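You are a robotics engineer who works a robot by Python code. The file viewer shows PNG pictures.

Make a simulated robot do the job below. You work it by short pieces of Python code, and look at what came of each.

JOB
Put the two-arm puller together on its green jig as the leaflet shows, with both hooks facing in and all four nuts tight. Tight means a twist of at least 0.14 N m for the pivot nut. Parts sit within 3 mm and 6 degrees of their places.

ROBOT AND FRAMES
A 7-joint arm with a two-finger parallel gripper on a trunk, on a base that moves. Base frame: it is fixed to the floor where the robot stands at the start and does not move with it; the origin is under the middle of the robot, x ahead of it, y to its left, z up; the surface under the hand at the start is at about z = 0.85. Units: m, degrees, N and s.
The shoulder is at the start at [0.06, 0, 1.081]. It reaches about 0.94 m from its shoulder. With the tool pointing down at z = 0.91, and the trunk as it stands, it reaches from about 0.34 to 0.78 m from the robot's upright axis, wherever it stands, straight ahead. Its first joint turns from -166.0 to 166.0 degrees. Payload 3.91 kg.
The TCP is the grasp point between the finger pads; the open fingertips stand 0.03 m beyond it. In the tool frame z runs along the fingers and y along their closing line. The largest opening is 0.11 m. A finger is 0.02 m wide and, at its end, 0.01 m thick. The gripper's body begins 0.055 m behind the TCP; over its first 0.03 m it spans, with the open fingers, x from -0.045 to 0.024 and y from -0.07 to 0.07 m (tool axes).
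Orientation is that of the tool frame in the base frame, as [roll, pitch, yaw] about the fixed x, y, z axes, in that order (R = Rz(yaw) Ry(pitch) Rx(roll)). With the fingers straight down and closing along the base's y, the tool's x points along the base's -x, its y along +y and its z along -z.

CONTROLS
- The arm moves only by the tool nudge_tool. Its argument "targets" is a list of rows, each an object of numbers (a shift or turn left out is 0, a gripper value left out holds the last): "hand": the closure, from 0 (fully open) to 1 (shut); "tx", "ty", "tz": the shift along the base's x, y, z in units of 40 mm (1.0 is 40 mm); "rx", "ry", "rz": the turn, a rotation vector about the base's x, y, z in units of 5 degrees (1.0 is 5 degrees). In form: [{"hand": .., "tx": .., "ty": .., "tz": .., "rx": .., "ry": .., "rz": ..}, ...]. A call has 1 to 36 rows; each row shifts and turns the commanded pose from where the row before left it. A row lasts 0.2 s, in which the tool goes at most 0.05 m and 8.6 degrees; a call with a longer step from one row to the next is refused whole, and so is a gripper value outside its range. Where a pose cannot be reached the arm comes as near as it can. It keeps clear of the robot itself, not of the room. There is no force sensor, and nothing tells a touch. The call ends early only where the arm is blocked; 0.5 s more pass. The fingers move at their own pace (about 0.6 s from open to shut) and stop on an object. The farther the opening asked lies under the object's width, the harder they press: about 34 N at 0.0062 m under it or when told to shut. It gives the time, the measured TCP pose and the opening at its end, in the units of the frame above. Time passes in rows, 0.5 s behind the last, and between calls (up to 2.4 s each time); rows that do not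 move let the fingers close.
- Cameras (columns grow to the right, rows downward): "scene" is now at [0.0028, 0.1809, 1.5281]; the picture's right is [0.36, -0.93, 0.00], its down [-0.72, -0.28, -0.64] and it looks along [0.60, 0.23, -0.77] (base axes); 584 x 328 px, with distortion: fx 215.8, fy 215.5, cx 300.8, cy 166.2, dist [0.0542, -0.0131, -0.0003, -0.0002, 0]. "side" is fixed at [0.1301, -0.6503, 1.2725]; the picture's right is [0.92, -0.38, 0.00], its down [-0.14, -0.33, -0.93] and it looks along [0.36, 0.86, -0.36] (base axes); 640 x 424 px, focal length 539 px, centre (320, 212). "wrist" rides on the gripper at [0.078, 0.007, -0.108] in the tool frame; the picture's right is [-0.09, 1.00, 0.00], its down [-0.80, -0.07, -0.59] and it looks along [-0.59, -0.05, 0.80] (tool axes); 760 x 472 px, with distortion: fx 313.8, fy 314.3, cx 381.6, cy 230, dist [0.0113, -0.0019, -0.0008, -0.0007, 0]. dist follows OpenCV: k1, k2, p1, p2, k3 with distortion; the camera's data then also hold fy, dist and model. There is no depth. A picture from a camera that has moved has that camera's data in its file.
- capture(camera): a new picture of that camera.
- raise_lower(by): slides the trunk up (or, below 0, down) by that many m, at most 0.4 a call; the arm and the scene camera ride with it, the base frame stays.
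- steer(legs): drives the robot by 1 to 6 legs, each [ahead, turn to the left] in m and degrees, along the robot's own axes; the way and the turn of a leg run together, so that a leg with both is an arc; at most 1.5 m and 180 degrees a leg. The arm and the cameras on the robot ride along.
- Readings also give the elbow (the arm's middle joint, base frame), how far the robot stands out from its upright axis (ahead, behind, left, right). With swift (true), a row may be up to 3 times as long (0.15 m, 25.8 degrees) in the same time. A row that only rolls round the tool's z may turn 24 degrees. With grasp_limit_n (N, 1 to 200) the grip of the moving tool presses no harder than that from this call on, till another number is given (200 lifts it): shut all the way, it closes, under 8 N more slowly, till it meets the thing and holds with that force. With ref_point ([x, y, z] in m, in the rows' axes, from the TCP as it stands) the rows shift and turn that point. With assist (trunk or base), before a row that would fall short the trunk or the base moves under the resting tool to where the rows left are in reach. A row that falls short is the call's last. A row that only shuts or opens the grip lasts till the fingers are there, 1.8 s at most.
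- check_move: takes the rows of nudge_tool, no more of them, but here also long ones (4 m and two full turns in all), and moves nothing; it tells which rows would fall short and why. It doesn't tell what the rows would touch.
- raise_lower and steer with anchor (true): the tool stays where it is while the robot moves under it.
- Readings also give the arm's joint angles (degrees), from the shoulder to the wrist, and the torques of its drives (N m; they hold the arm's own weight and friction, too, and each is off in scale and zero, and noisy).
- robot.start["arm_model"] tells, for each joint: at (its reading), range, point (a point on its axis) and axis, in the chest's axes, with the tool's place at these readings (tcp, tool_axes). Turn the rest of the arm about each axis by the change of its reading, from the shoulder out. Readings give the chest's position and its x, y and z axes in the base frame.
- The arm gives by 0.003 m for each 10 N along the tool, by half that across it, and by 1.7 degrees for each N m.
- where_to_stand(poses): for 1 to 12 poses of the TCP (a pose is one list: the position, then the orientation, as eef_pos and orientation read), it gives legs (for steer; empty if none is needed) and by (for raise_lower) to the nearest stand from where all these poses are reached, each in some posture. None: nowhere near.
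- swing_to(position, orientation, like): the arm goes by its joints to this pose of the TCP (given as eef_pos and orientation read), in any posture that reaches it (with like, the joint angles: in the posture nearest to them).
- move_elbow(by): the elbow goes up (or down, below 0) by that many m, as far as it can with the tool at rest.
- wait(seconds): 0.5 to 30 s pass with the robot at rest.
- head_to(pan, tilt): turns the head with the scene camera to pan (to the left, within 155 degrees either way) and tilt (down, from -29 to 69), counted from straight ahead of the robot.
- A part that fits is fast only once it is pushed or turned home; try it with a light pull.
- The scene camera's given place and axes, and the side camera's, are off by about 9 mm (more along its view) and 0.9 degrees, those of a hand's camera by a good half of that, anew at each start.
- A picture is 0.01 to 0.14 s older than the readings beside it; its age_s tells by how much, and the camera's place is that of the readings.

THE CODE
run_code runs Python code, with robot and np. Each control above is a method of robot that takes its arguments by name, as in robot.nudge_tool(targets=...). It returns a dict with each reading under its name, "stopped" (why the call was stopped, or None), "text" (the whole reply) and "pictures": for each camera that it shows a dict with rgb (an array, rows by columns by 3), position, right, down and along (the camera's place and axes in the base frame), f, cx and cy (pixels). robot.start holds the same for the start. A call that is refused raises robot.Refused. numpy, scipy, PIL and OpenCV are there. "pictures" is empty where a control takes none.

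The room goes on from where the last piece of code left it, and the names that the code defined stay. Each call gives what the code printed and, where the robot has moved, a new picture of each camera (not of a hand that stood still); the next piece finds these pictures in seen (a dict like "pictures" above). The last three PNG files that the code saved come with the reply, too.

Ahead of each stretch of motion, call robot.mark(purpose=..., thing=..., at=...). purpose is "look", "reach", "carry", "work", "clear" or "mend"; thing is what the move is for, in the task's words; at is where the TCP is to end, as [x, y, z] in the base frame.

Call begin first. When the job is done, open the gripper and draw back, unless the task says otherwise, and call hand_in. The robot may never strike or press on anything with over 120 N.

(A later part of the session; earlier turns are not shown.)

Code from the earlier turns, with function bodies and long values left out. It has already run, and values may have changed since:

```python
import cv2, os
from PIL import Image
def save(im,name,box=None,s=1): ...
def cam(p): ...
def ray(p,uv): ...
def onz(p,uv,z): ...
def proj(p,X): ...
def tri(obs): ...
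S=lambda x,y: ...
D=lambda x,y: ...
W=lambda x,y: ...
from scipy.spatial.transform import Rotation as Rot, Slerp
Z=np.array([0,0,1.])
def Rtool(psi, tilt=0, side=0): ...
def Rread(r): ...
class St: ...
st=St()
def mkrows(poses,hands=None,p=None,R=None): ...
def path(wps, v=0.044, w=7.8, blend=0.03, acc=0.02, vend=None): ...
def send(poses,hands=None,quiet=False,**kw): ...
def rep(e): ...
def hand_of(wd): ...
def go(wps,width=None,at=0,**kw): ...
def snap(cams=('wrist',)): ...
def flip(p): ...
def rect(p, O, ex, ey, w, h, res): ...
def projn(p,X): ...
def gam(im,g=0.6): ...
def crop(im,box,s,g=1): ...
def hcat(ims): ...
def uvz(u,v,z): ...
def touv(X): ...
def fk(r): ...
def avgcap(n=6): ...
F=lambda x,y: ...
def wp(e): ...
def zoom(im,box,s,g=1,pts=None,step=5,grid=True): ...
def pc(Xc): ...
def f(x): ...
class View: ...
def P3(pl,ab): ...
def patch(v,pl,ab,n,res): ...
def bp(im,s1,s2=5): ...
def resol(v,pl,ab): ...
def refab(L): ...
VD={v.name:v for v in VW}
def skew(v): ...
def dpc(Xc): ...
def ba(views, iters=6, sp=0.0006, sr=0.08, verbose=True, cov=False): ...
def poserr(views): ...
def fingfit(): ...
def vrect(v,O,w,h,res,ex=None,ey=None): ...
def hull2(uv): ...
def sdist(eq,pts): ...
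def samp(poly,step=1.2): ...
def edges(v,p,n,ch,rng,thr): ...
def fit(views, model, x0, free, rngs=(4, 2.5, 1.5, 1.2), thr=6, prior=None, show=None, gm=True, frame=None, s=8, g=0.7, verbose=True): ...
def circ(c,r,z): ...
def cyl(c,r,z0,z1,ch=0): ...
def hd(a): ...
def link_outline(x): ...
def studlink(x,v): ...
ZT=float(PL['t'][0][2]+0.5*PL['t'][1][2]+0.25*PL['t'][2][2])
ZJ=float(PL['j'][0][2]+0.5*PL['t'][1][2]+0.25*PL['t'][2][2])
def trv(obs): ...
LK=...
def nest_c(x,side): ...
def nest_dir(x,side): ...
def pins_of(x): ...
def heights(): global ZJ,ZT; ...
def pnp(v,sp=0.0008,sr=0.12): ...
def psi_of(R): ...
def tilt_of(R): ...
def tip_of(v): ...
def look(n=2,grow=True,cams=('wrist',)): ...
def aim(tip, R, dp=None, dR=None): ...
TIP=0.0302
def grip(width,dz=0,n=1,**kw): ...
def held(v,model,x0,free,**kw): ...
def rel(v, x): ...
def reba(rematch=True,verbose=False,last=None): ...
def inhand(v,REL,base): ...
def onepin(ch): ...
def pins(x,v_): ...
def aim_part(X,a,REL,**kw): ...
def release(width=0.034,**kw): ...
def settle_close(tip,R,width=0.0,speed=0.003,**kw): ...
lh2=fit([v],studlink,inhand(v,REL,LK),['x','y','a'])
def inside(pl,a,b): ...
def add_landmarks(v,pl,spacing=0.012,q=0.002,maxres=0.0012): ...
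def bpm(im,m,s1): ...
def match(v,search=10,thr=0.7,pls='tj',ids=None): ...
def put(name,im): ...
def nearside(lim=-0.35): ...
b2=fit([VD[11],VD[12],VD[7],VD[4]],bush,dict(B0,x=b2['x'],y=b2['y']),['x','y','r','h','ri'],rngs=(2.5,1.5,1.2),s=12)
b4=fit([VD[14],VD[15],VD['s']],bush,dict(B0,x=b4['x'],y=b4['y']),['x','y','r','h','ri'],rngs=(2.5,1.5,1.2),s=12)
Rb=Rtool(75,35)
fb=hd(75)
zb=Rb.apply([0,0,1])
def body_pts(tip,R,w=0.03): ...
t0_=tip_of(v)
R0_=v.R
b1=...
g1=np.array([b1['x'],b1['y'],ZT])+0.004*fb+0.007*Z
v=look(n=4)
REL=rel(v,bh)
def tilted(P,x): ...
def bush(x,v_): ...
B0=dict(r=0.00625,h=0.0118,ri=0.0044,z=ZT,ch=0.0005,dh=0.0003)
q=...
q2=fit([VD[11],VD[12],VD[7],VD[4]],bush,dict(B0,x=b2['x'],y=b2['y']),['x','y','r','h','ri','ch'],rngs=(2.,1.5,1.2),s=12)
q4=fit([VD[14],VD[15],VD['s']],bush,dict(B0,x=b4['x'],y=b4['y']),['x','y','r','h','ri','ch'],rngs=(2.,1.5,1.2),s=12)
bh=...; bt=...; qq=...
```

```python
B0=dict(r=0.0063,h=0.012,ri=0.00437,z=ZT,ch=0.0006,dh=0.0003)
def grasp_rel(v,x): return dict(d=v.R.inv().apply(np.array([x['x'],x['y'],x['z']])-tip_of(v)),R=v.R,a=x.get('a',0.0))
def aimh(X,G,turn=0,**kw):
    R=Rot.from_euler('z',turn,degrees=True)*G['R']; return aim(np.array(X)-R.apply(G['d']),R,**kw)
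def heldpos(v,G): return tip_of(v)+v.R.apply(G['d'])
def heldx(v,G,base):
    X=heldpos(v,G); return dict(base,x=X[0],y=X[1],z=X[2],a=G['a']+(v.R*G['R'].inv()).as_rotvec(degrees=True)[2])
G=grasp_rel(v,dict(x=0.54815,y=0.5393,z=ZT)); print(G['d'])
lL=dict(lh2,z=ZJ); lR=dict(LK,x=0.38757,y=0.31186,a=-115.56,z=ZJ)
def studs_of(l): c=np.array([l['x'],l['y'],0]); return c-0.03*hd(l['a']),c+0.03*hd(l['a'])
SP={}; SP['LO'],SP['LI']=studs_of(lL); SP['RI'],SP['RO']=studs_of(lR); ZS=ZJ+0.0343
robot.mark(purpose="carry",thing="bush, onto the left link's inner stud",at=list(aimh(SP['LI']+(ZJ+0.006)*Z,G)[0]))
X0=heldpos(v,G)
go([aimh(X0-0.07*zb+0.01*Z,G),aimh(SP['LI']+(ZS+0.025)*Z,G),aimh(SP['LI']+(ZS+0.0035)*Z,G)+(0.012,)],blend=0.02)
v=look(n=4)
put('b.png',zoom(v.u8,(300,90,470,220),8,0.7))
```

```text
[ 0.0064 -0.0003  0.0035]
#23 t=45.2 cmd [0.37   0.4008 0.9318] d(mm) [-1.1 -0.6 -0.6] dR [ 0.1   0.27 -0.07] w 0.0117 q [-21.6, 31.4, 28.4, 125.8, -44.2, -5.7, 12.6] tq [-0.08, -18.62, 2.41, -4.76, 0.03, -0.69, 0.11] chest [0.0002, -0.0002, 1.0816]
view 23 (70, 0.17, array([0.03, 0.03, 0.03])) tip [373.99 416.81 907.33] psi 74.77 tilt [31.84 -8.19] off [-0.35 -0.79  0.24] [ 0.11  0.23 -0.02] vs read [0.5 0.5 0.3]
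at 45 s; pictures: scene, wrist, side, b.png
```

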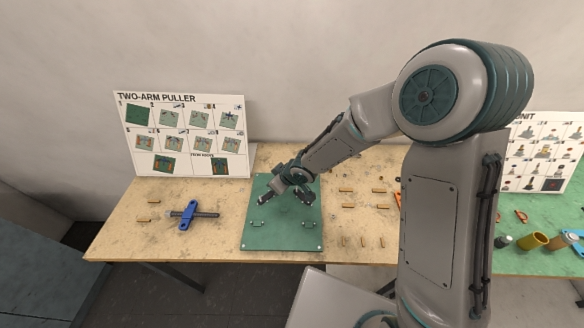

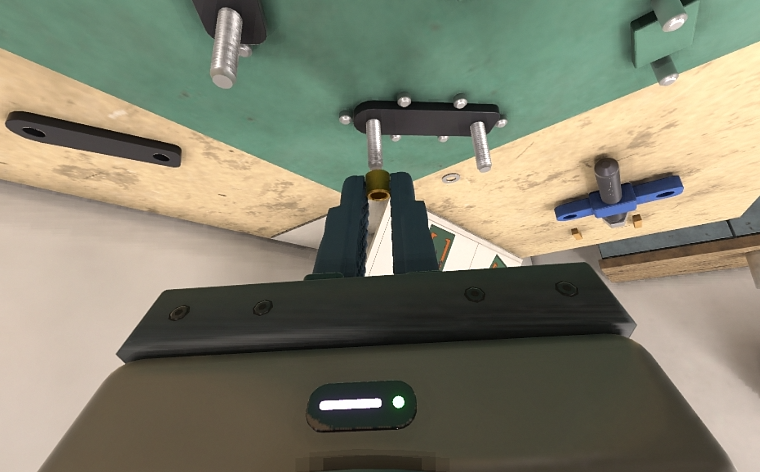

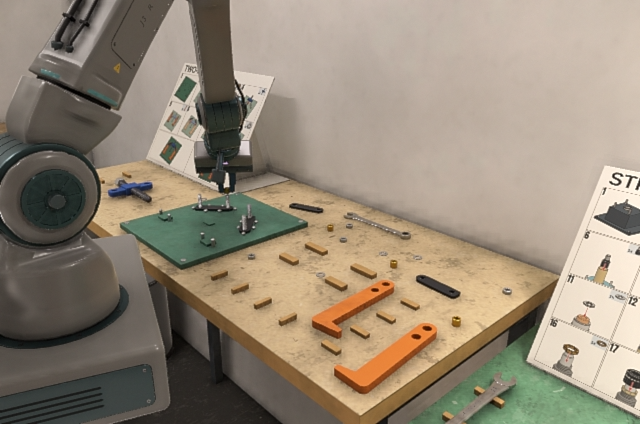

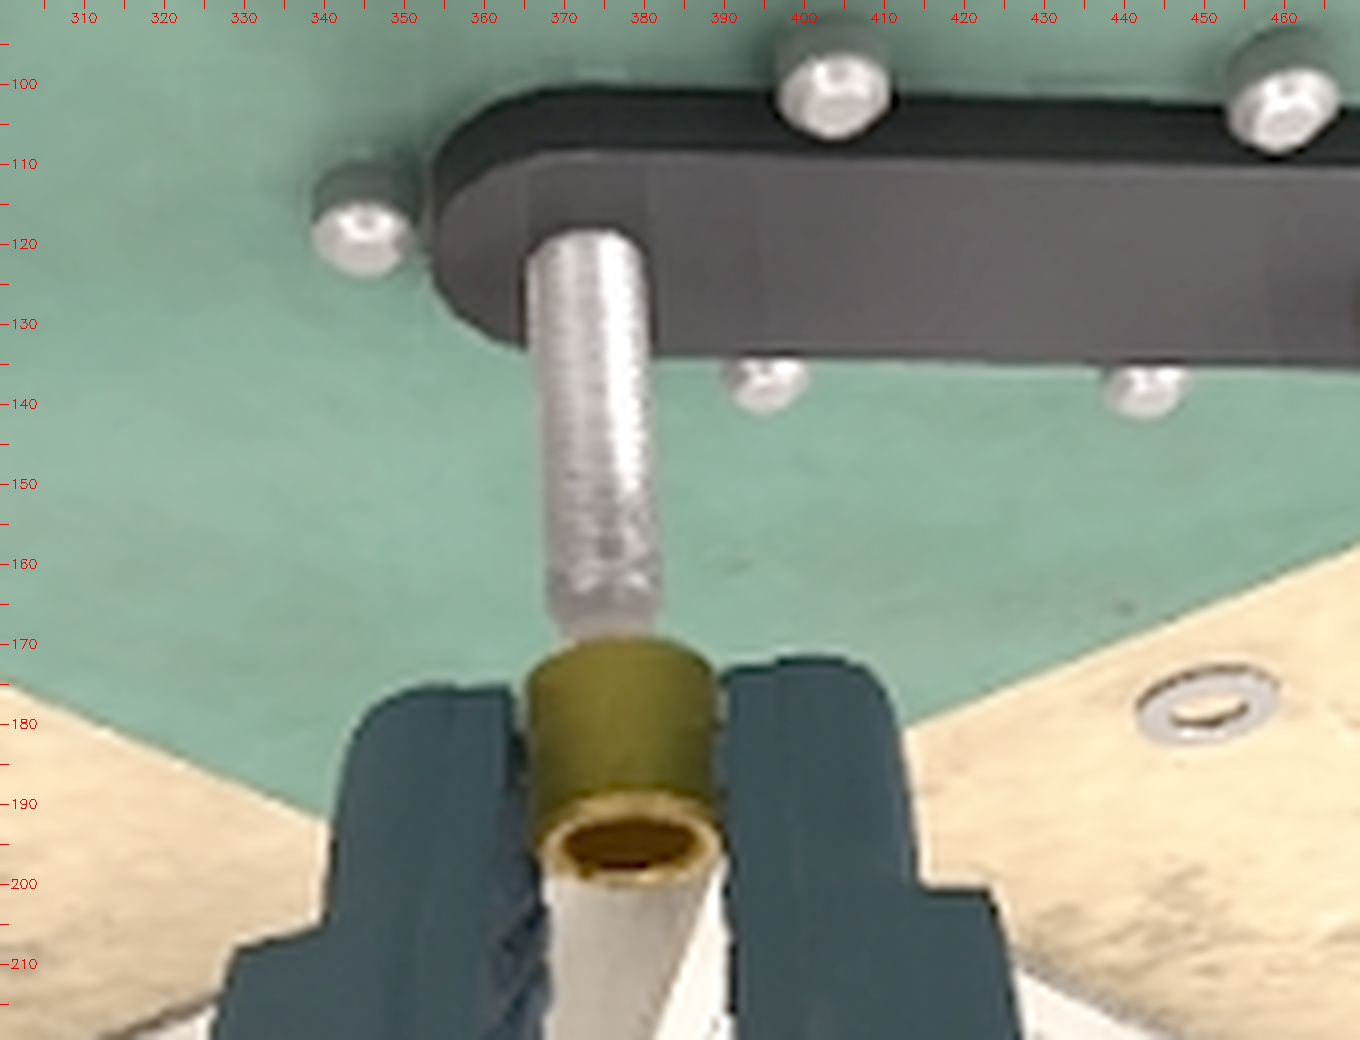

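```python
reba(last=4); 
bh=fit([v],bush,dict(heldx(v,G,B0),lim=-2),['x','y'],rngs=(2,1.5,1.2),s=12,gm=False); print(heldpos(v,G)*1000)
bt=fit([v],bush,dict(bh,at=0.01,apsi=75),['x','y','at'],rngs=(2,1.5,1.2),s=12,gm=False)
def with_occ(model,occ): return lambda x,v_: [(q[0],None) for q in occ(v_)]+model(x,v_)
lL=fit([v],with_occ(studlink,lambda v_:bush(bh,v_)[1:]),dict(lL,z=ZJ),['x','y','a'],rngs=(2.5,1.5,1.2),s=5)
lR2=fit([v],studlink,dict(lR,z=ZJ),['x','y'],rngs=(2.5,1.5,1.2),s=5)
print(studs_of(lL),studs_of(lR2))
put('a.png',hcat([bh['_im'],lL['_im'],lR2['_im']]))
```

```text
{'x': 372.97, 'y': 413.44} med 0.23 n 98
[373.2722 413.5989 900.7812]
{'x': 372.92, 'y': 413.15, 'at': 1.46} med 0.19 n 99
{'x': 346.8, 'y': 426.91, 'a': -25.55} med 0.36 n 410
{'x': 387.08, 'y': 311.36} med 0.29 n 195
(array([0.3197, 0.4399, 0.    ]), array([0.3739, 0.414 , 0.    ])) (array([0.4   , 0.3384, 0.    ]), array([0.3741, 0.2843, 0.    ]))
at 45 s; pictures: none, as the robot has not moved
```

```python
def put(name,im):
    if im.ndim==2: im=np.dstack([im]*3)
    s=min(1,1500/im.shape[1],1300/im.shape[0])
    if s<1: im=cv2.resize(im,None,fx=s,fy=s,interpolation=cv2.INTER_AREA)
    Image.fromarray(im).save(name)
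SP['LO'],SP['LI']=studs_of(lL)
G['d']=v.R.inv().apply(np.array([0.37305,0.41335,bh['z']])-tip_of(v))
s_=SP['LI']
go([aimh(s_+(ZS+0.0015)*Z,G)+(0.002,),aimh(s_+(ZS-0.004)*Z,G)+(0.002,)])
v=look(n=3,grow=False); X=heldpos(v,G); print((X-s_-ZS*Z)*1000)
bh=fit([v],bush,dict(heldx(v,G,B0),lim=-2),['x','y'],rngs=(2,1.5,1.2),s=12,gm=False,show='a.png')
```

```text
#24 t=46.6 cmd [0.3708 0.4014 0.9235] d(mm) [ 0.3  0.7 -1.7] dR [ 0.03  0.22 -0.16] w 0.0117 q [-23.8, 32.4, 25.7, 125.5, -43.4, -7.2, 11.8] tq [-0.68, -19.43, 2.35, -4.95, 0.17, -0.62, 0.13] chest [0.0003, -0.0001, 1.0816]
view 24 (66, 0.13, array([0.02, 0.03, 0.02])) tip [375.04 417.72 898.  ] psi 74.83 tilt [31.83 -8.18] off [-0.09 -0.47 -0.8 ] [ 0.03  0.24 -0.01] vs read [-0.5 -0.5  0.3]
[ 0.3435  0.2876 -5.0721]
{'x': 374.07, 'y': 414.28} med 0.24 n 97
at 47 s; pictures: scene, wrist, side, a.png
```

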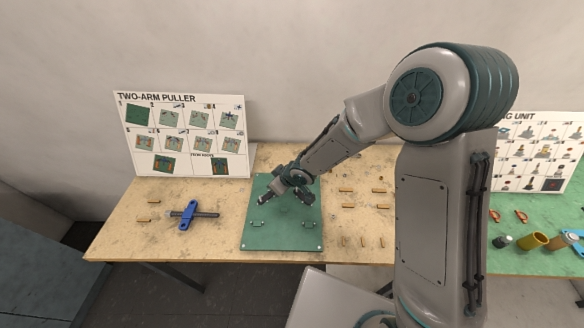

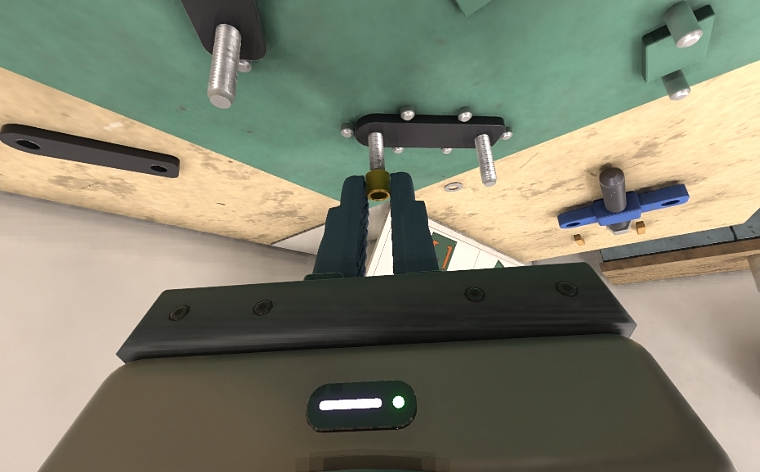

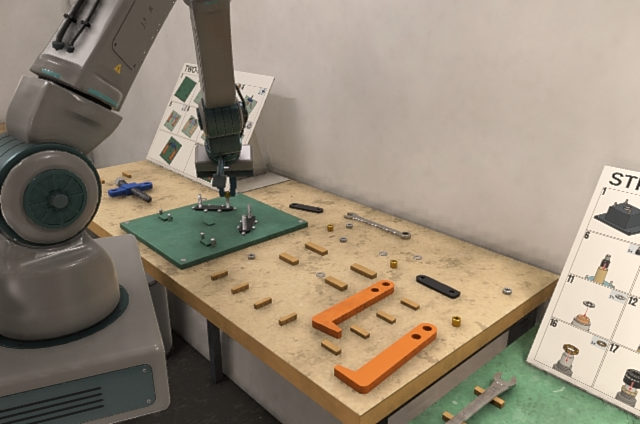

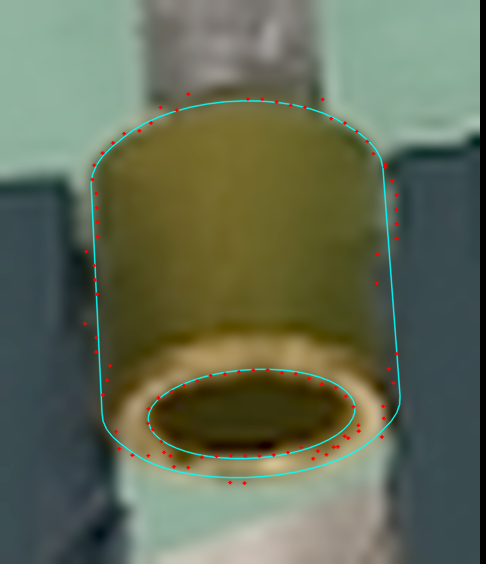

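```python
go([aimh(s_+(ZJ+0.006-0.0004)*Z,G)+(0.007,)])
v=look(n=3,grow=False); X=heldpos(v,G); print((X-s_-(ZJ+0.006)*Z)*1000)
put('b.png',zoom(v.u8,(320,130,470,250),8,0.7))
```

```text
#25 t=47.8 cmd [0.3705 0.4011 0.8999] d(mm) [ 0.6  0.1 -0. ] dR [-0.02  0.32 -0.09] w 0.0117 q [-28.6, 34.7, 19.9, 125.6, -40.8, -11.2, 9.4] tq [-1.23, -19.38, 2.09, -4.59, 0.2, -0.68, 0.09] chest [0.0003, -0.0002, 1.0816]
view 25 (40, 0.15, array([0.02, 0.03, 0.03])) tip [375.56 416.91 875.03] psi 74.80 tilt [31.84 -8.18] off [ 0.78 -0.96 -0.15] [-0.03  0.28 -0.02] vs read [ 0.1 -0.1  0.2]
[ 0.8554 -0.5211  0.2322]
at 48 s; pictures: scene, wrist, side, b.png
```

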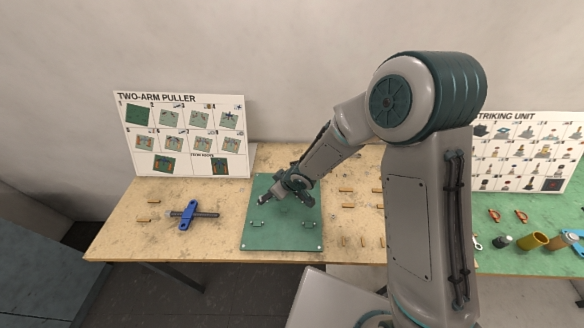

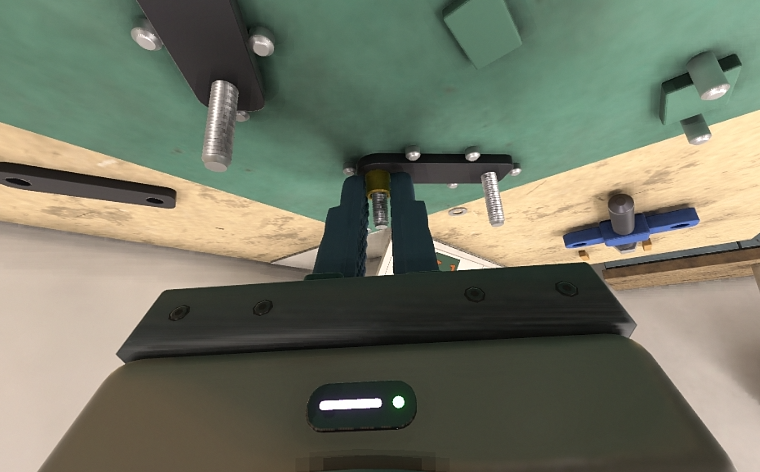

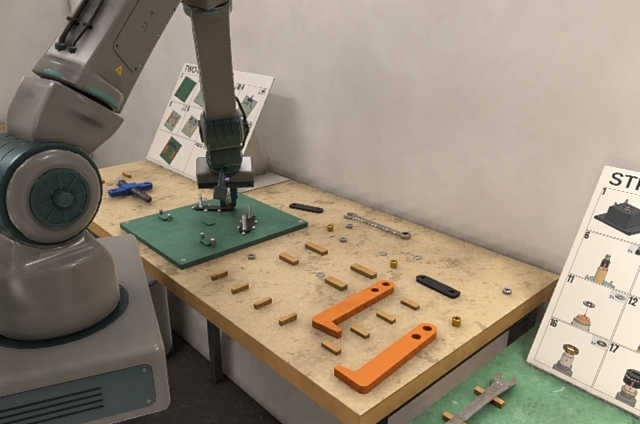

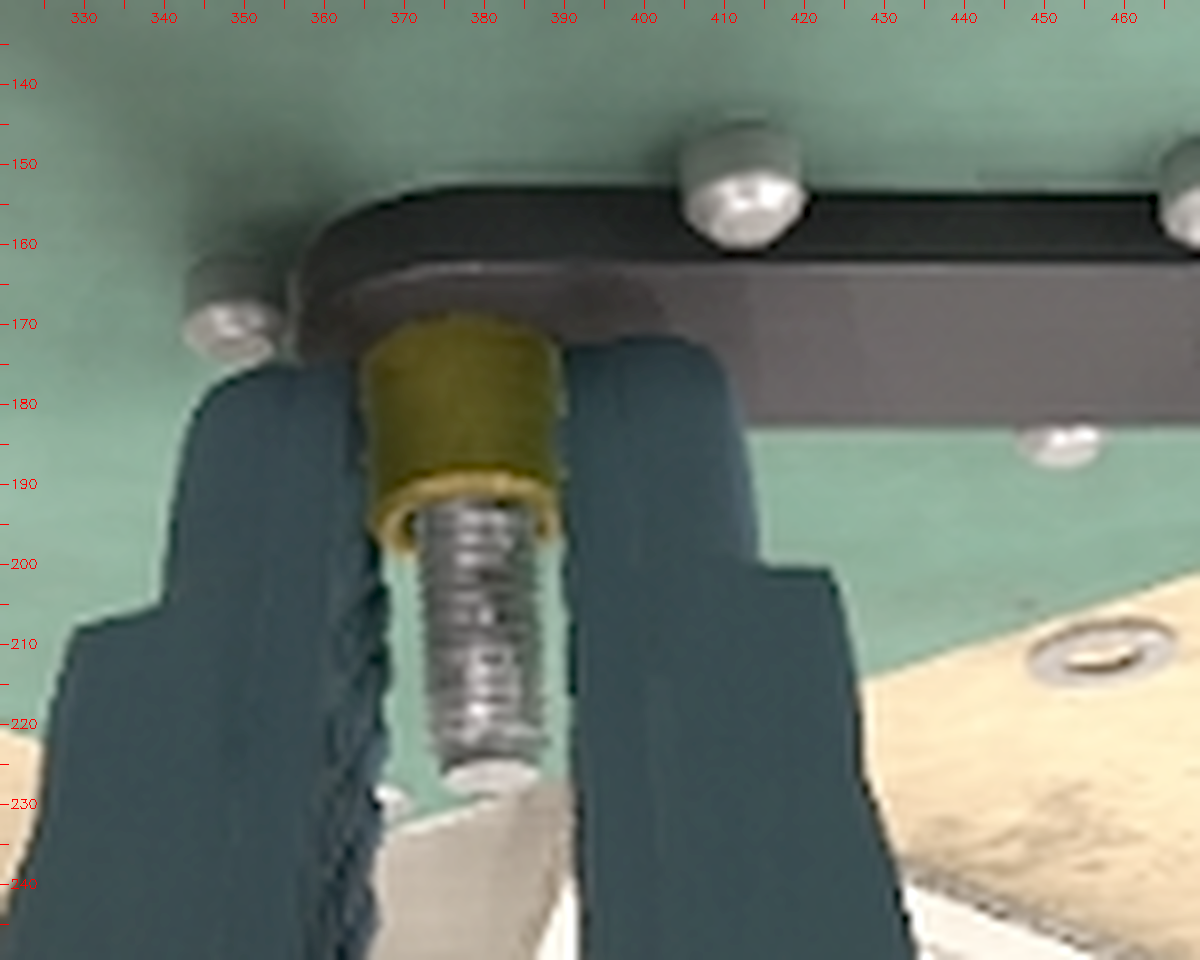

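```python
def leave_and_hover(thing_left,thing,X,R,h=0.028,width=0.026,rel_w=0.026,rise=0.04,zsafe=None,via=()):
    v=st.v; t0_=tip_of(v); R0_=v.R
    robot.mark(purpose="clear",thing=thing_left,at=list(st.p+rise*Z))
    release(rel_w,quiet=True)
    X=np.array(X,float)
    robot.mark(purpose="reach",thing=thing,at=list(X-TIP*R.apply([0,0,1])))
    zs=ZS+0.022 if zsafe is None else zsafe
    up_=t0_.copy(); up_[2]=max(t0_[2]+rise,zs+0.008); ov=X.copy(); ov[2]=max(zs,X[2]+h+0.012)
    go([aim(up_,R0_)]+[aim(*w_) for w_ in via]+[aim(ov,R),aim(X+h*Z,R)+(0.025,)],blend=0.02,width=width,at=1.2)
    return look(n=3)
b2=q2
Rg=Rtool(30)
v=leave_and_hover("bush on the left inner stud","second bush",(b2['x'],b2['y'],ZT),Rg)
b2=fit([v],bush,dict(B0,x=b2['x'],y=b2['y'],z=ZT),['x','y'],rngs=(2.5,1.5,1.2),s=12,show='a.png')
```

```text
#27 t=51.1 cmd [0.5422 0.2534 0.9086] d(mm) [-1.1 -0.4 -0.4] dR [-0.05 -0.08  0.18] w 0.0267 q [-3.4, 46.2, 35.1, 96.3, -34.1, 48.3, 23.3] tq [-0.87, -23.76, 4.08, -5.72, 0.03, -0.15, 0.15] chest [0.0005, 0.0007, 1.0816]
view 27 (111, 0.09, array([0.01, 0.02, 0.02])) tip [541.65 252.72 878.29] psi 30.15 tilt [-0.12 -0.34] off [-0.71 -0.63 -0.09] [-0.15 -0.07  0.13] vs read [-0.3 -0.6 -0.4]
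{'x': 542.81, 'y': 252.43} med 0.15 n 85
at 51 s; pictures: scene, wrist, side, a.png
```

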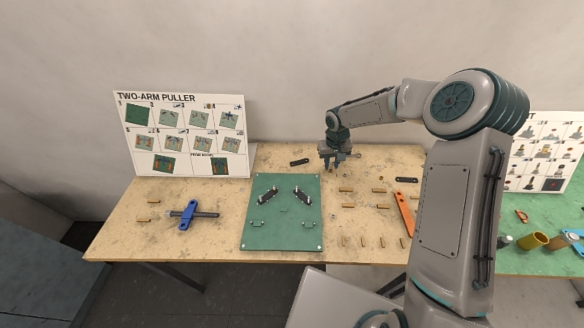

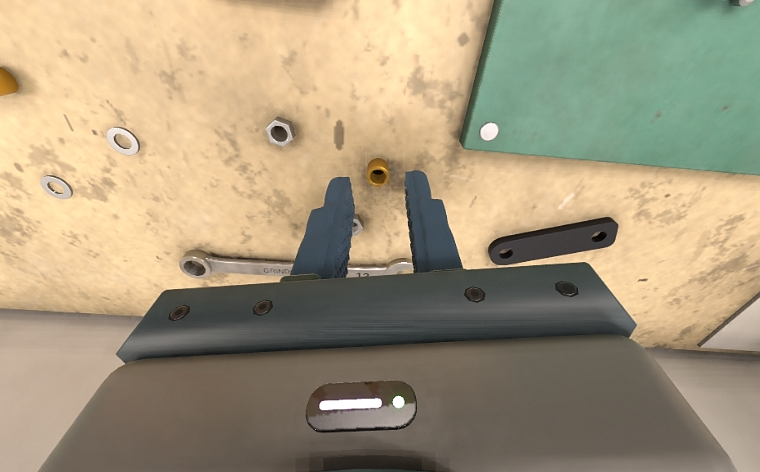

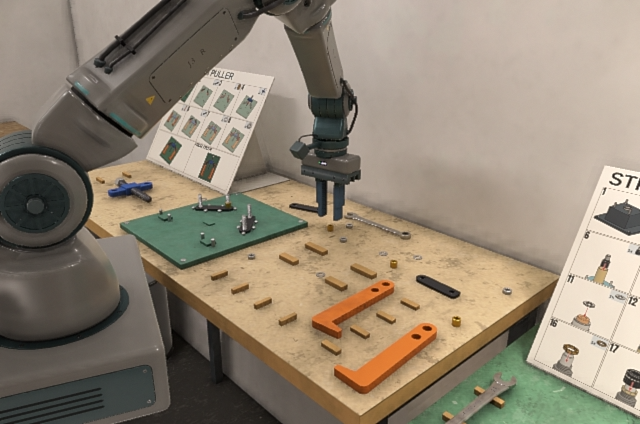

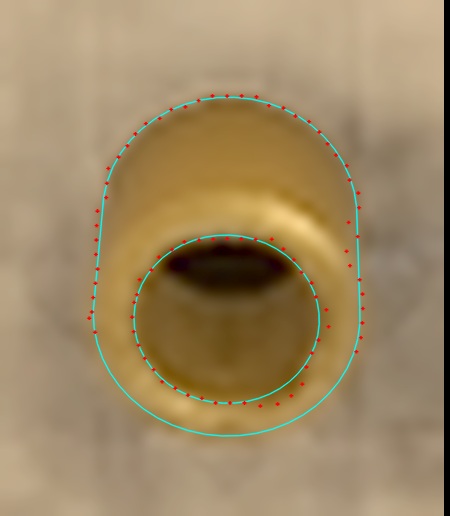

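```python
def pick_bush(b,R):
    settle_close(np.array([b['x'],b['y'],ZT+0.0018]),R,speed=0.012,grasp_limit_n=20)
    v=look(n=3)
    bh=fit([v],bush,dict(b,lim=-2),['x','y'],rngs=(3,2,1.5,1.2),s=12,gm=False)
    G=grasp_rel(v,dict(x=bh['x'],y=bh['y'],z=ZT)); G['im']=bh['_im']; print('in hand',G['d']*1000)
    return v,G
def carry_over(G,s_,thing,turn=0,gap=0.003,ztop=None,zend=None,zsafe=None):
    v=st.v; X0=heldpos(v,G); ztop=ZS if ztop is None else ztop; zs=ZS+0.02 if zsafe is None else zsafe
    robot.mark(purpose="carry",thing=thing,at=list(aimh(s_+(ZJ+0.006 if zend is None else zend)*Z,G,turn)[0]))
    X1=X0.copy(); X1[2]=zs+0.005
    go([aimh(X1,G),aimh(s_+zs*Z,G,turn),aimh(s_+(ztop+gap)*Z,G,turn)+(0.012,)],blend=0.02)
    return look(n=4)
def stud1(x,v_): return [(cyl((x['x'],x['y']),0.0039,x['z0'],ZS,0.001),'any')]
def measure_bush_stud(v,G,s_):
    bh=fit([v],bush,dict(heldx(v,G,B0),lim=-2),['x','y'],rngs=(2,1.5,1.2),s=12,gm=False); print('held',heldpos(v,G)*1000)
    sx=fit([v],with_occ(stud1,lambda v_:bush(bh,v_)[1:]),dict(x=s_[0],y=s_[1],z0=ZJ+0.006),['x','y'],rngs=(3,2,1.5,1.2),s=12,gm=False); print('map stud',s_*1000)
    return bh,sx
v,G=pick_bush(b2,Rg)
if 0.010<v.w<0.0135:
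    v=carry_over(G,SP['LO'],"bush, onto the left link's outer stud")
    bh,sx=measure_bush_stud(v,G,SP['LO'])
    put('a.png',hcat([G['im'],bh['_im'],sx['_im']]))
```

```text
#28 t=53.0 cmd [0.5435 0.2531 0.8823] d(mm) [-0.3  0.9 -0.7] dR [0.11 0.08 0.23] w 0.012 q [-4.2, 49.0, 33.7, 95.8, -34.9, 46.3, 23.5] tq [-0.8, -23.96, 4.17, -5.4, 0.11, 0.02, 0.08] chest [0.0005, 0.0007, 1.0816]
view 28 (155, 0.07, array([0.01, 0.01, 0.02])) tip [543.02 253.16 851.74] psi 30.16 tilt [0.18 0.27] off [-0.36  0.01 -0.39] [0.04 0.2  0.29] vs read [-0.2 -0.5 -0.5]
{'x': 542.33, 'y': 252.71} med 0.3 n 112
in hand [ 0.8205 -0.0557  1.5077]
#29 t=55.7 cmd [0.3209 0.4402 0.9316] d(mm) [-0.3 -0.4 -0. ] dR [0.11 0.08 0.13] w 0.012 q [-32.0, 40.7, 37.1, 103.0, -32.0, 47.2, 54.6] tq [-0.01, -21.98, 4.09, -5.47, 0.12, -0.13, 0.08] chest [0.0008, -0.0002, 1.0809]
view 29 (180, 0.1, array([0.02, 0.02, 0.02])) tip [320.65 440.21 901.52] psi 30.17 tilt [0.17 0.27] off [-0.13 -0.08  0.12] [0.02 0.2  0.3 ] vs read [-0.1  0.3  0.1]
{'x': 319.99, 'y': 439.83} med 0.31 n 104
held [319.9623 439.7563 900.016 ]
{'x': 320.49, 'y': 439.47} med 0.2 n 41
map stud [319.7318 439.8516   0.    ]
at 56 s; pictures: scene, wrist, side, a.png
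```

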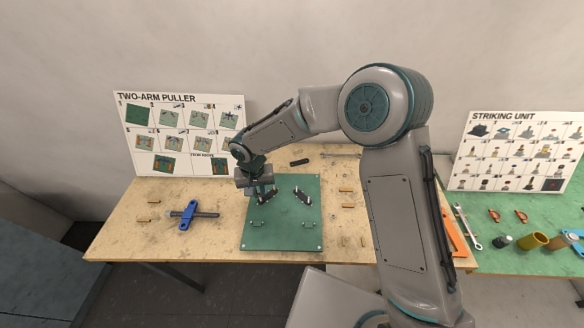

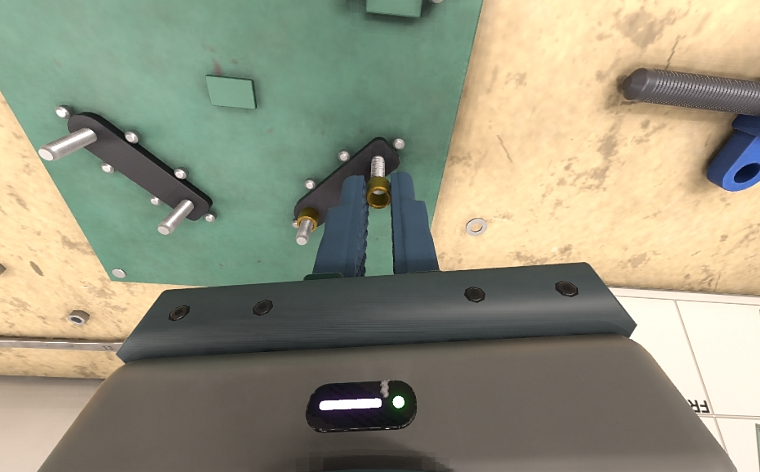

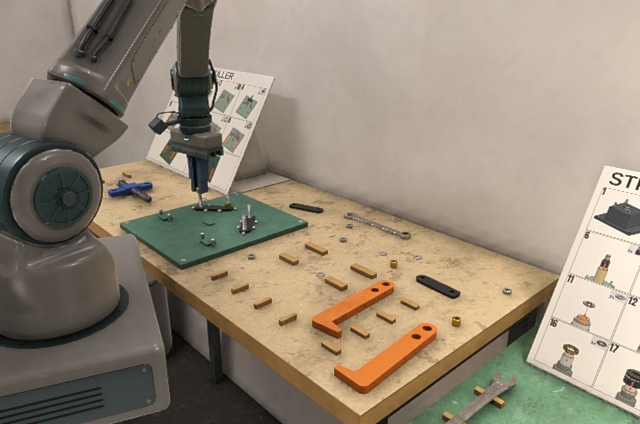

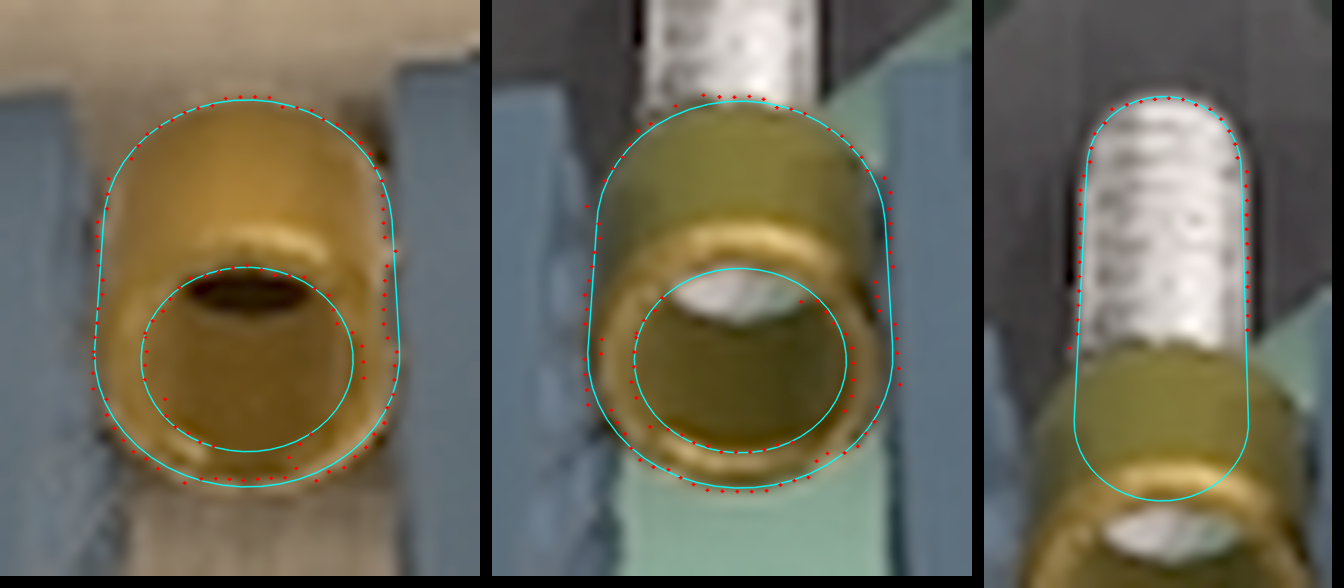

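```python
lR=fit([v],studlink,dict(lR,z=ZJ),['x','y','a'],rngs=(2.5,1.5,1.2)); SP['RI'],SP['RO']=studs_of(lR)
def insert_bush(G,bh,sx,name,turn=0):
    v=st.v; s_=np.array([sx['x'],sx['y'],0]); SP[name]=s_
    G['d']=0.5*G['d']+0.5*v.R.inv().apply(np.array([bh['x'],bh['y'],bh['z']])-tip_of(v))
    go([aimh(s_+(ZS+0.0015)*Z,G,turn)+(0.002,),aimh(s_+(ZS-0.004)*Z,G,turn)+(0.002,)],quiet=True)
    v=look(n=2,grow=False); X=heldpos(v,G); d=(X-s_-ZS*Z)*1000; print('started',d)
    b_=fit([v],bush,dict(heldx(v,G,B0),lim=-2),['x','y'],rngs=(3,2,1.5,1.2),s=12,gm=False)
    if d[2]>-2.8 or np.hypot(b_['x']-X[0],b_['y']-X[1])>0.0006: put('a.png',b_['_im']); print('NOT ON'); return False
    go([aimh(s_+(ZJ+0.006-0.0005)*Z,G,turn)+(0.008,)],quiet=True)
    v=look(n=2,grow=False); X=heldpos(v,G); d=(X-s_-(ZJ+0.006)*Z)*1000; print('home',d)
    put('b.png',zoom(v.u8,(310,130,450,250),7,0.7))
    return d[2]<1.2
ok=insert_bush(G,bh,sx,'LO')
X=trv([(VD['s'],(545,158.5)),(VD[27],(3,82))]); print(X)
b3=fit([VD['s']],bush,dict(B0,x=VD['s'].onz((545,158.5),ZT+0.006)[0],y=VD['s'].onz((545,158.5),ZT+0.006)[1]),['x','y'],rngs=(2.5,1.5,1.2))
if ok:
    Rg=Rtool(20)
    v=leave_and_hover("bush on the left outer stud","third bush",(b3['x'],b3['y'],ZT),Rg)
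    b3=fit([v],bush,dict(B0,x=b3['x'],y=b3['y'],z=ZT),['x','y'],rngs=(3.5,2.5,1.5,1.2),s=12,show='a.png')
```

```text
{'x': 387.56, 'y': 311.37, 'a': -115.43} med 0.22 n 452
view 30 (192, 0.08, array([0.02, 0.02, 0.02])) tip [321.35 439.65 893.84] psi 30.19 tilt [0.17 0.25] off [ 0.05 -0.31 -0.06] [0.01 0.19 0.33] vs read [-0.9 -0.7  0.1]
started [ 0.1905 -0.233  -4.1755]
{'x': 320.66, 'y': 439.25} med 0.31 n 108
view 31 (143, 0.1, array([0.01, 0.02, 0.02])) tip [321.12 440.28 869.79] psi 30.17 tilt [0.13 0.24] off [-0.01  0.12  0.49] [-0.04  0.16  0.34] vs read [-0.4  0.2  1. ]
home [-0.0436  0.391   0.0518]
(array([0.58  , 0.0651, 0.8529]), [array([-0. , -0.4]), array([-0.2,  1.2])])
{'x': 579.31, 'y': 63.58} med 0.12 n 34
#33 t=61.8 cmd [0.5793 0.0635 0.9079] d(mm) [-0.7 -0.4  0.6] dR [0.14 0.23 0.35] w 0.0258 q [16.3, 43.0, 32.0, 100.9, -30.4, 45.0, 10.8] tq [-0.29, -23.48, 3.53, -5.13, 0.06, -0.12, 0.13] chest [0.0005, 0.0, 1.0805]
view 33 (126, 0.08, array([0.02, 0.03, 0.02])) tip [578.99  63.51 877.38] psi 19.94 tilt [0.11 0.09] off [-0.29 -0.02 -0.36] [0.07 0.25 0.28] vs read [ 0.2 -0.3 -0.3]
{'x': 579.0, 'y': 63.26} med 0.15 n 84
at 62 s; pictures: scene, wrist, side, b.png, a.png
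```

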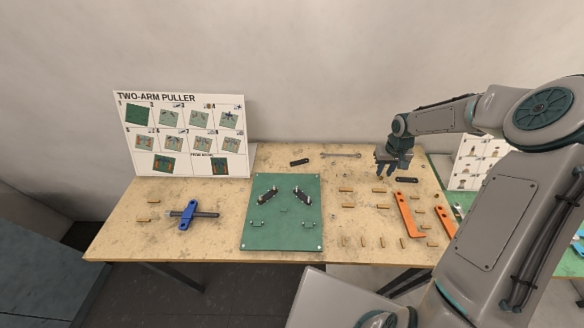

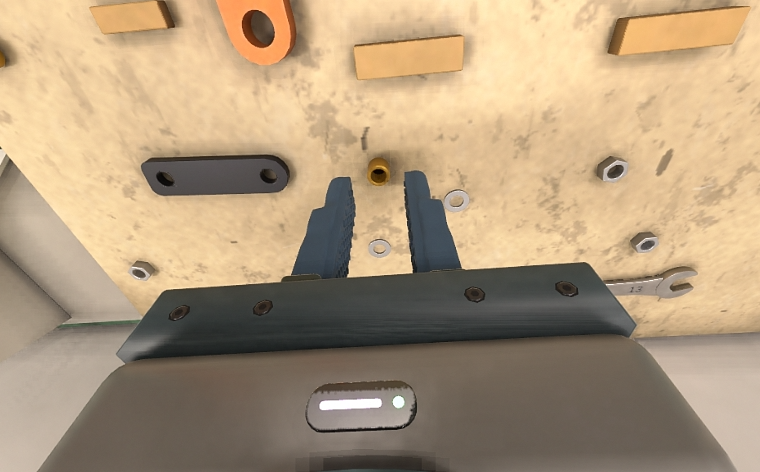

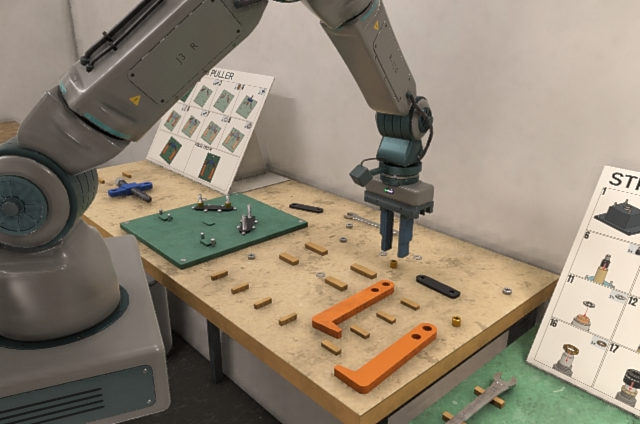

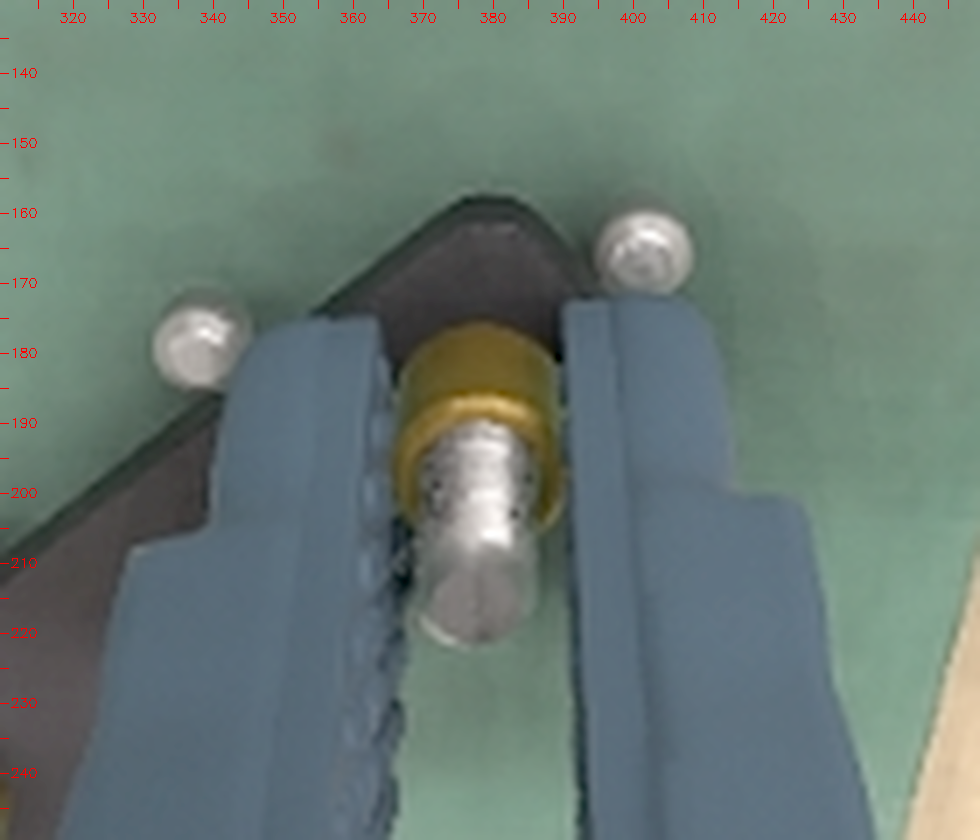

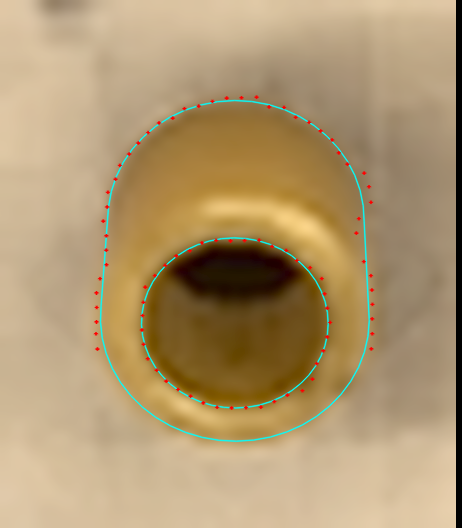

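```python
v,G=pick_bush(b3,Rg)
if 0.010<v.w<0.0135:
    v=carry_over(G,SP['RI'],"bush, onto the right link's inner stud")
    bh,sx=measure_bush_stud(v,G,SP['RI'])
    put('a.png',hcat([G['im'],bh['_im'],sx['_im']]))
```

```text
#34 t=63.8 cmd [0.5793 0.0633 0.8826] d(mm) [ 1.   0.7 -0.8] dR [0.16 0.28 0.28] w 0.0118 q [15.5, 45.6, 30.9, 101.0, -32.6, 42.6, 12.5] tq [-0.99, -22.62, 3.63, -5.65, 0.03, -0.03, 0.18] chest [0.0004, 0.0, 1.0801]
view 34 (129, 0.08, array([0.01, 0.02, 0.01])) tip [579.22  63.82 852.29] psi 19.95 tilt [0.06 0.05] off [-0.04  0.52 -0.1 ] [0.13 0.3  0.23] vs read [-0.4  0.1  0.2]
{'x': 579.17, 'y': 63.71} med 0.23 n 117
in hand [ 0.089  -0.0887  2.0614]
#35 t=66.7 cmd [0.4006 0.338  0.9319] d(mm) [-0.1 -0.1 -0.4] dR [0.16 0.28 0.28] w 0.0118 q [-17.5, 36.3, 35.1, 109.7, -29.7, 43.2, 49.7] tq [-0.93, -20.2, 3.52, -5.62, 0.05, -0.09, 0.16] chest [0.0003, 0.0001, 1.0808]
view 35 (176, 0.08, array([0.02, 0.03, 0.02])) tip [400.84 337.83 901.65] psi 19.97 tilt [0.1  0.06] off [ 0.31 -0.24 -0.02] [0.17 0.31 0.25] vs read [-0.5 -0.   0. ]
{'x': 400.72, 'y': 337.77} med 0.26 n 100
held [400.7866 337.7242 899.5932]
{'x': 400.63, 'y': 338.61} med 0.1 n 40
map stud [400.4388 338.4629   0.    ]
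at 67 s; pictures: scene, wrist, side, a.png
```

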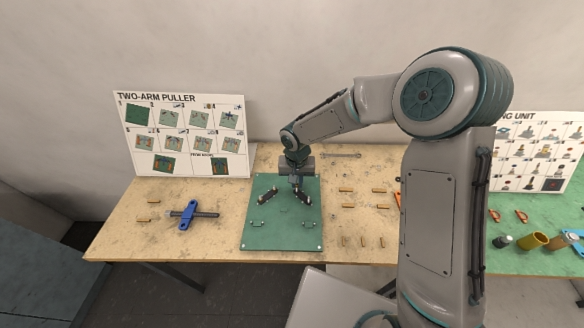

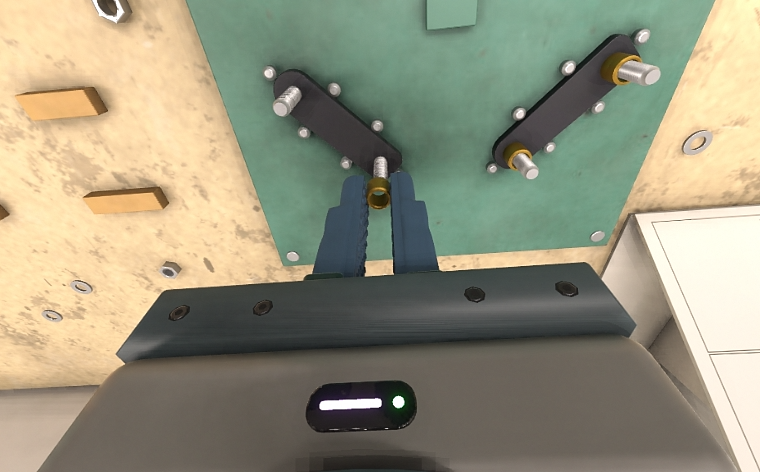

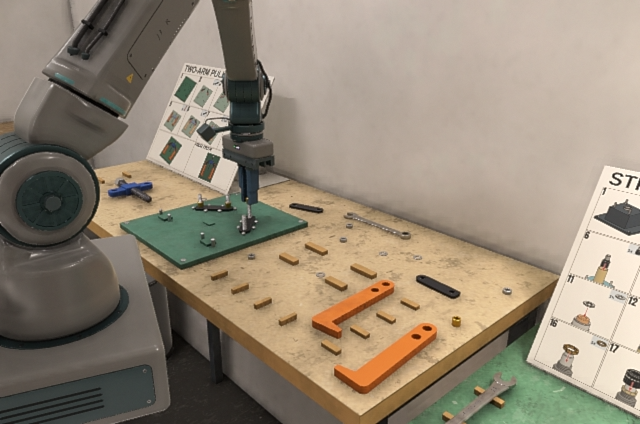

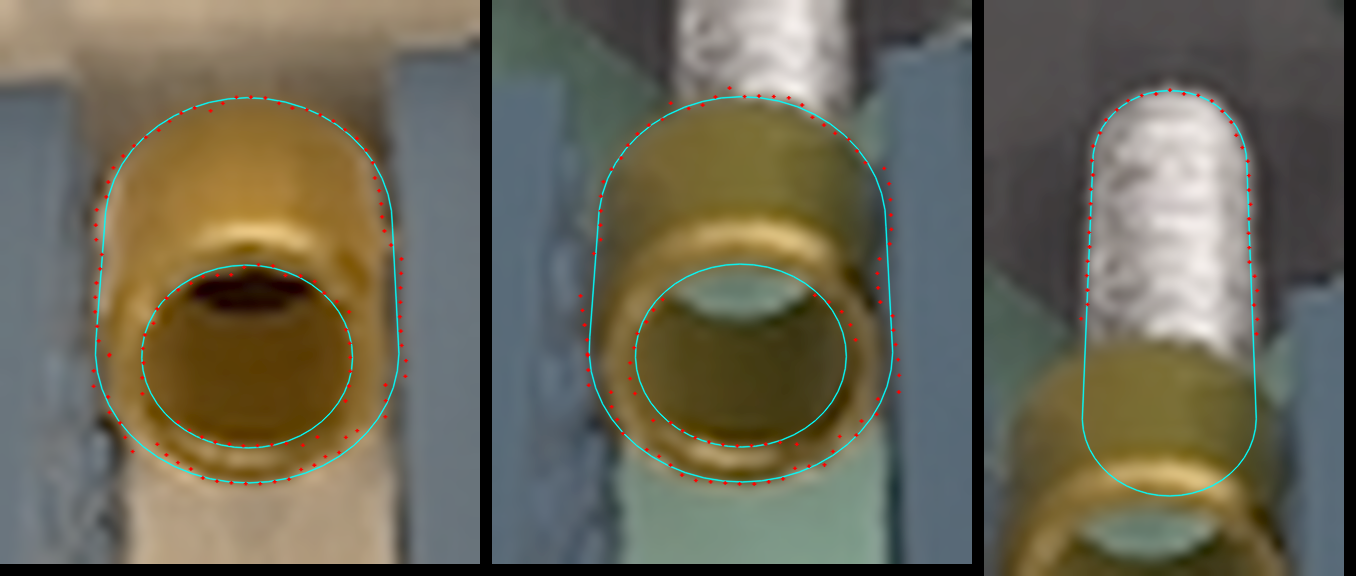

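```python
ok=insert_bush(G,bh,sx,'RI')
if ok:
    Rg=Rtool(15); b4=q4
    v=leave_and_hover("bush on the right inner stud","fourth bush",(b4['x'],b4['y'],ZT),Rg)
    b4=fit([v],bush,dict(B0,x=b4['x'],y=b4['y'],z=ZT),['x','y'],rngs=(3.5,2.5,1.5,1.2),s=12)
    put('c.png',v.u8)
    if b4['_rms']<0.3:
        v,G=pick_bush(b4,Rg)
        if 0.010<v.w<0.0135:
            v=carry_over(G,SP['RO'],"bush, onto the right link's outer stud")
            bh,sx=measure_bush_stud(v,G,SP['RO'])
            put('a.png',hcat([G['im'],bh['_im'],sx['_im']]))
```

```text
view 36 (170, 0.1, array([0.02, 0.03, 0.02])) tip [400.07 338.72 894.89] psi 20.01 tilt [0.07 0.02] off [-0.35 -0.22  0.3 ] [0.18 0.28 0.32] vs read [ 0.1 -0.1 -0. ]
started [-0.6469  0.0297 -3.6831]
{'x': 399.9, 'y': 338.77} med 0.29 n 107
view 37 (117, 0.09, array([0.02, 0.03, 0.02])) tip [400.42 338.83 870.14] psi 20.04 tilt [0.06 0.08] off [-0.63 -0.08  0.64] [0.17 0.3  0.4 ] vs read [-0.   0.4 -0.2]
home [-0.2972  0.1311 -0.1603]
#39 t=73.2 cmd [ 0.5704 -0.1287  0.9078] d(mm) [ 0.1 -0.3 -1.2] dR [-0.04 -0.06  0.2 ] w 0.026 q [35.7, 42.8, 29.8, 100.2, -29.1, 44.5, -6.2] tq [-0.77, -23.32, 3.17, -5.39, 0.0, -0.13, 0.15] chest [0.0005, -0.0001, 1.0808]
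view 39 (51, 0.1, array([0.06, 0.05, 0.15])) tip [ 571.23 -128.62  876.87] psi 14.90 tilt [-0.23 -0.21] off [ 0.72  0.17 -0.72] [-0.05  0.1   0.3 ] vs read [ 0.2  0.5 -0.1]
{'x': 569.63, 'y': -128.79} med 0.2 n 85
#40 t=75.4 cmd [ 0.5689 -0.129   0.8829] d(mm) [-0.  -0.6  0.9] dR [0.16 0.05 0.1 ] w 0.0117 q [35.7, 45.3, 29.5, 100.6, -31.0, 42.4, -4.9] tq [-0.6, -22.71, 3.36, -5.61, 0.02, -0.13, 0.16] chest [0.0003, -0.0001, 1.0809]
view 40 (60, 0.08, array([0.04, 0.04, 0.12])) tip [ 568.66 -128.31  853.29] psi 14.84 tilt [ 0.19 -0.  ] off [-0.25  0.54  0.55] [0.13 0.1  0.14] vs read [-0.5  0.6 -0.3]
{'x': 570.06, 'y': -128.01} med 0.26 n 111
in hand [-1.4287 -0.0699  3.0666]
#41 t=78.8 cmd [0.3735 0.2833 0.9322] d(mm) [-2.5  0.5 -1.3] dR [0.14 0.15 0.2 ] w 0.0117 q [-12.7, 29.9, 35.6, 121.2, -28.5, 37.1, 53.0] tq [-0.85, -18.08, 2.5, -4.89, 0.01, -0.15, 0.14] chest [0.0004, 0.0001, 1.0803]
view 41 (106, 0.14, array([0.02, 0.03, 0.03])) tip [372.11 284.53 901.24] psi 14.89 tilt [0.17 0.03] off [-1.4   1.12 -0.78] [0.12 0.13 0.19] vs read [0.4 0.3 0.2]
{'x': 373.59, 'y': 284.81} med 0.27 n 101
held [373.504  284.8428 898.1785]
{'x': 374.91, 'y': 284.53} med 0.14 n 36
map stud [374.6754 284.2757   0.    ]
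at 79 s; pictures: scene, wrist, side, b.png, c.png, a.png
```

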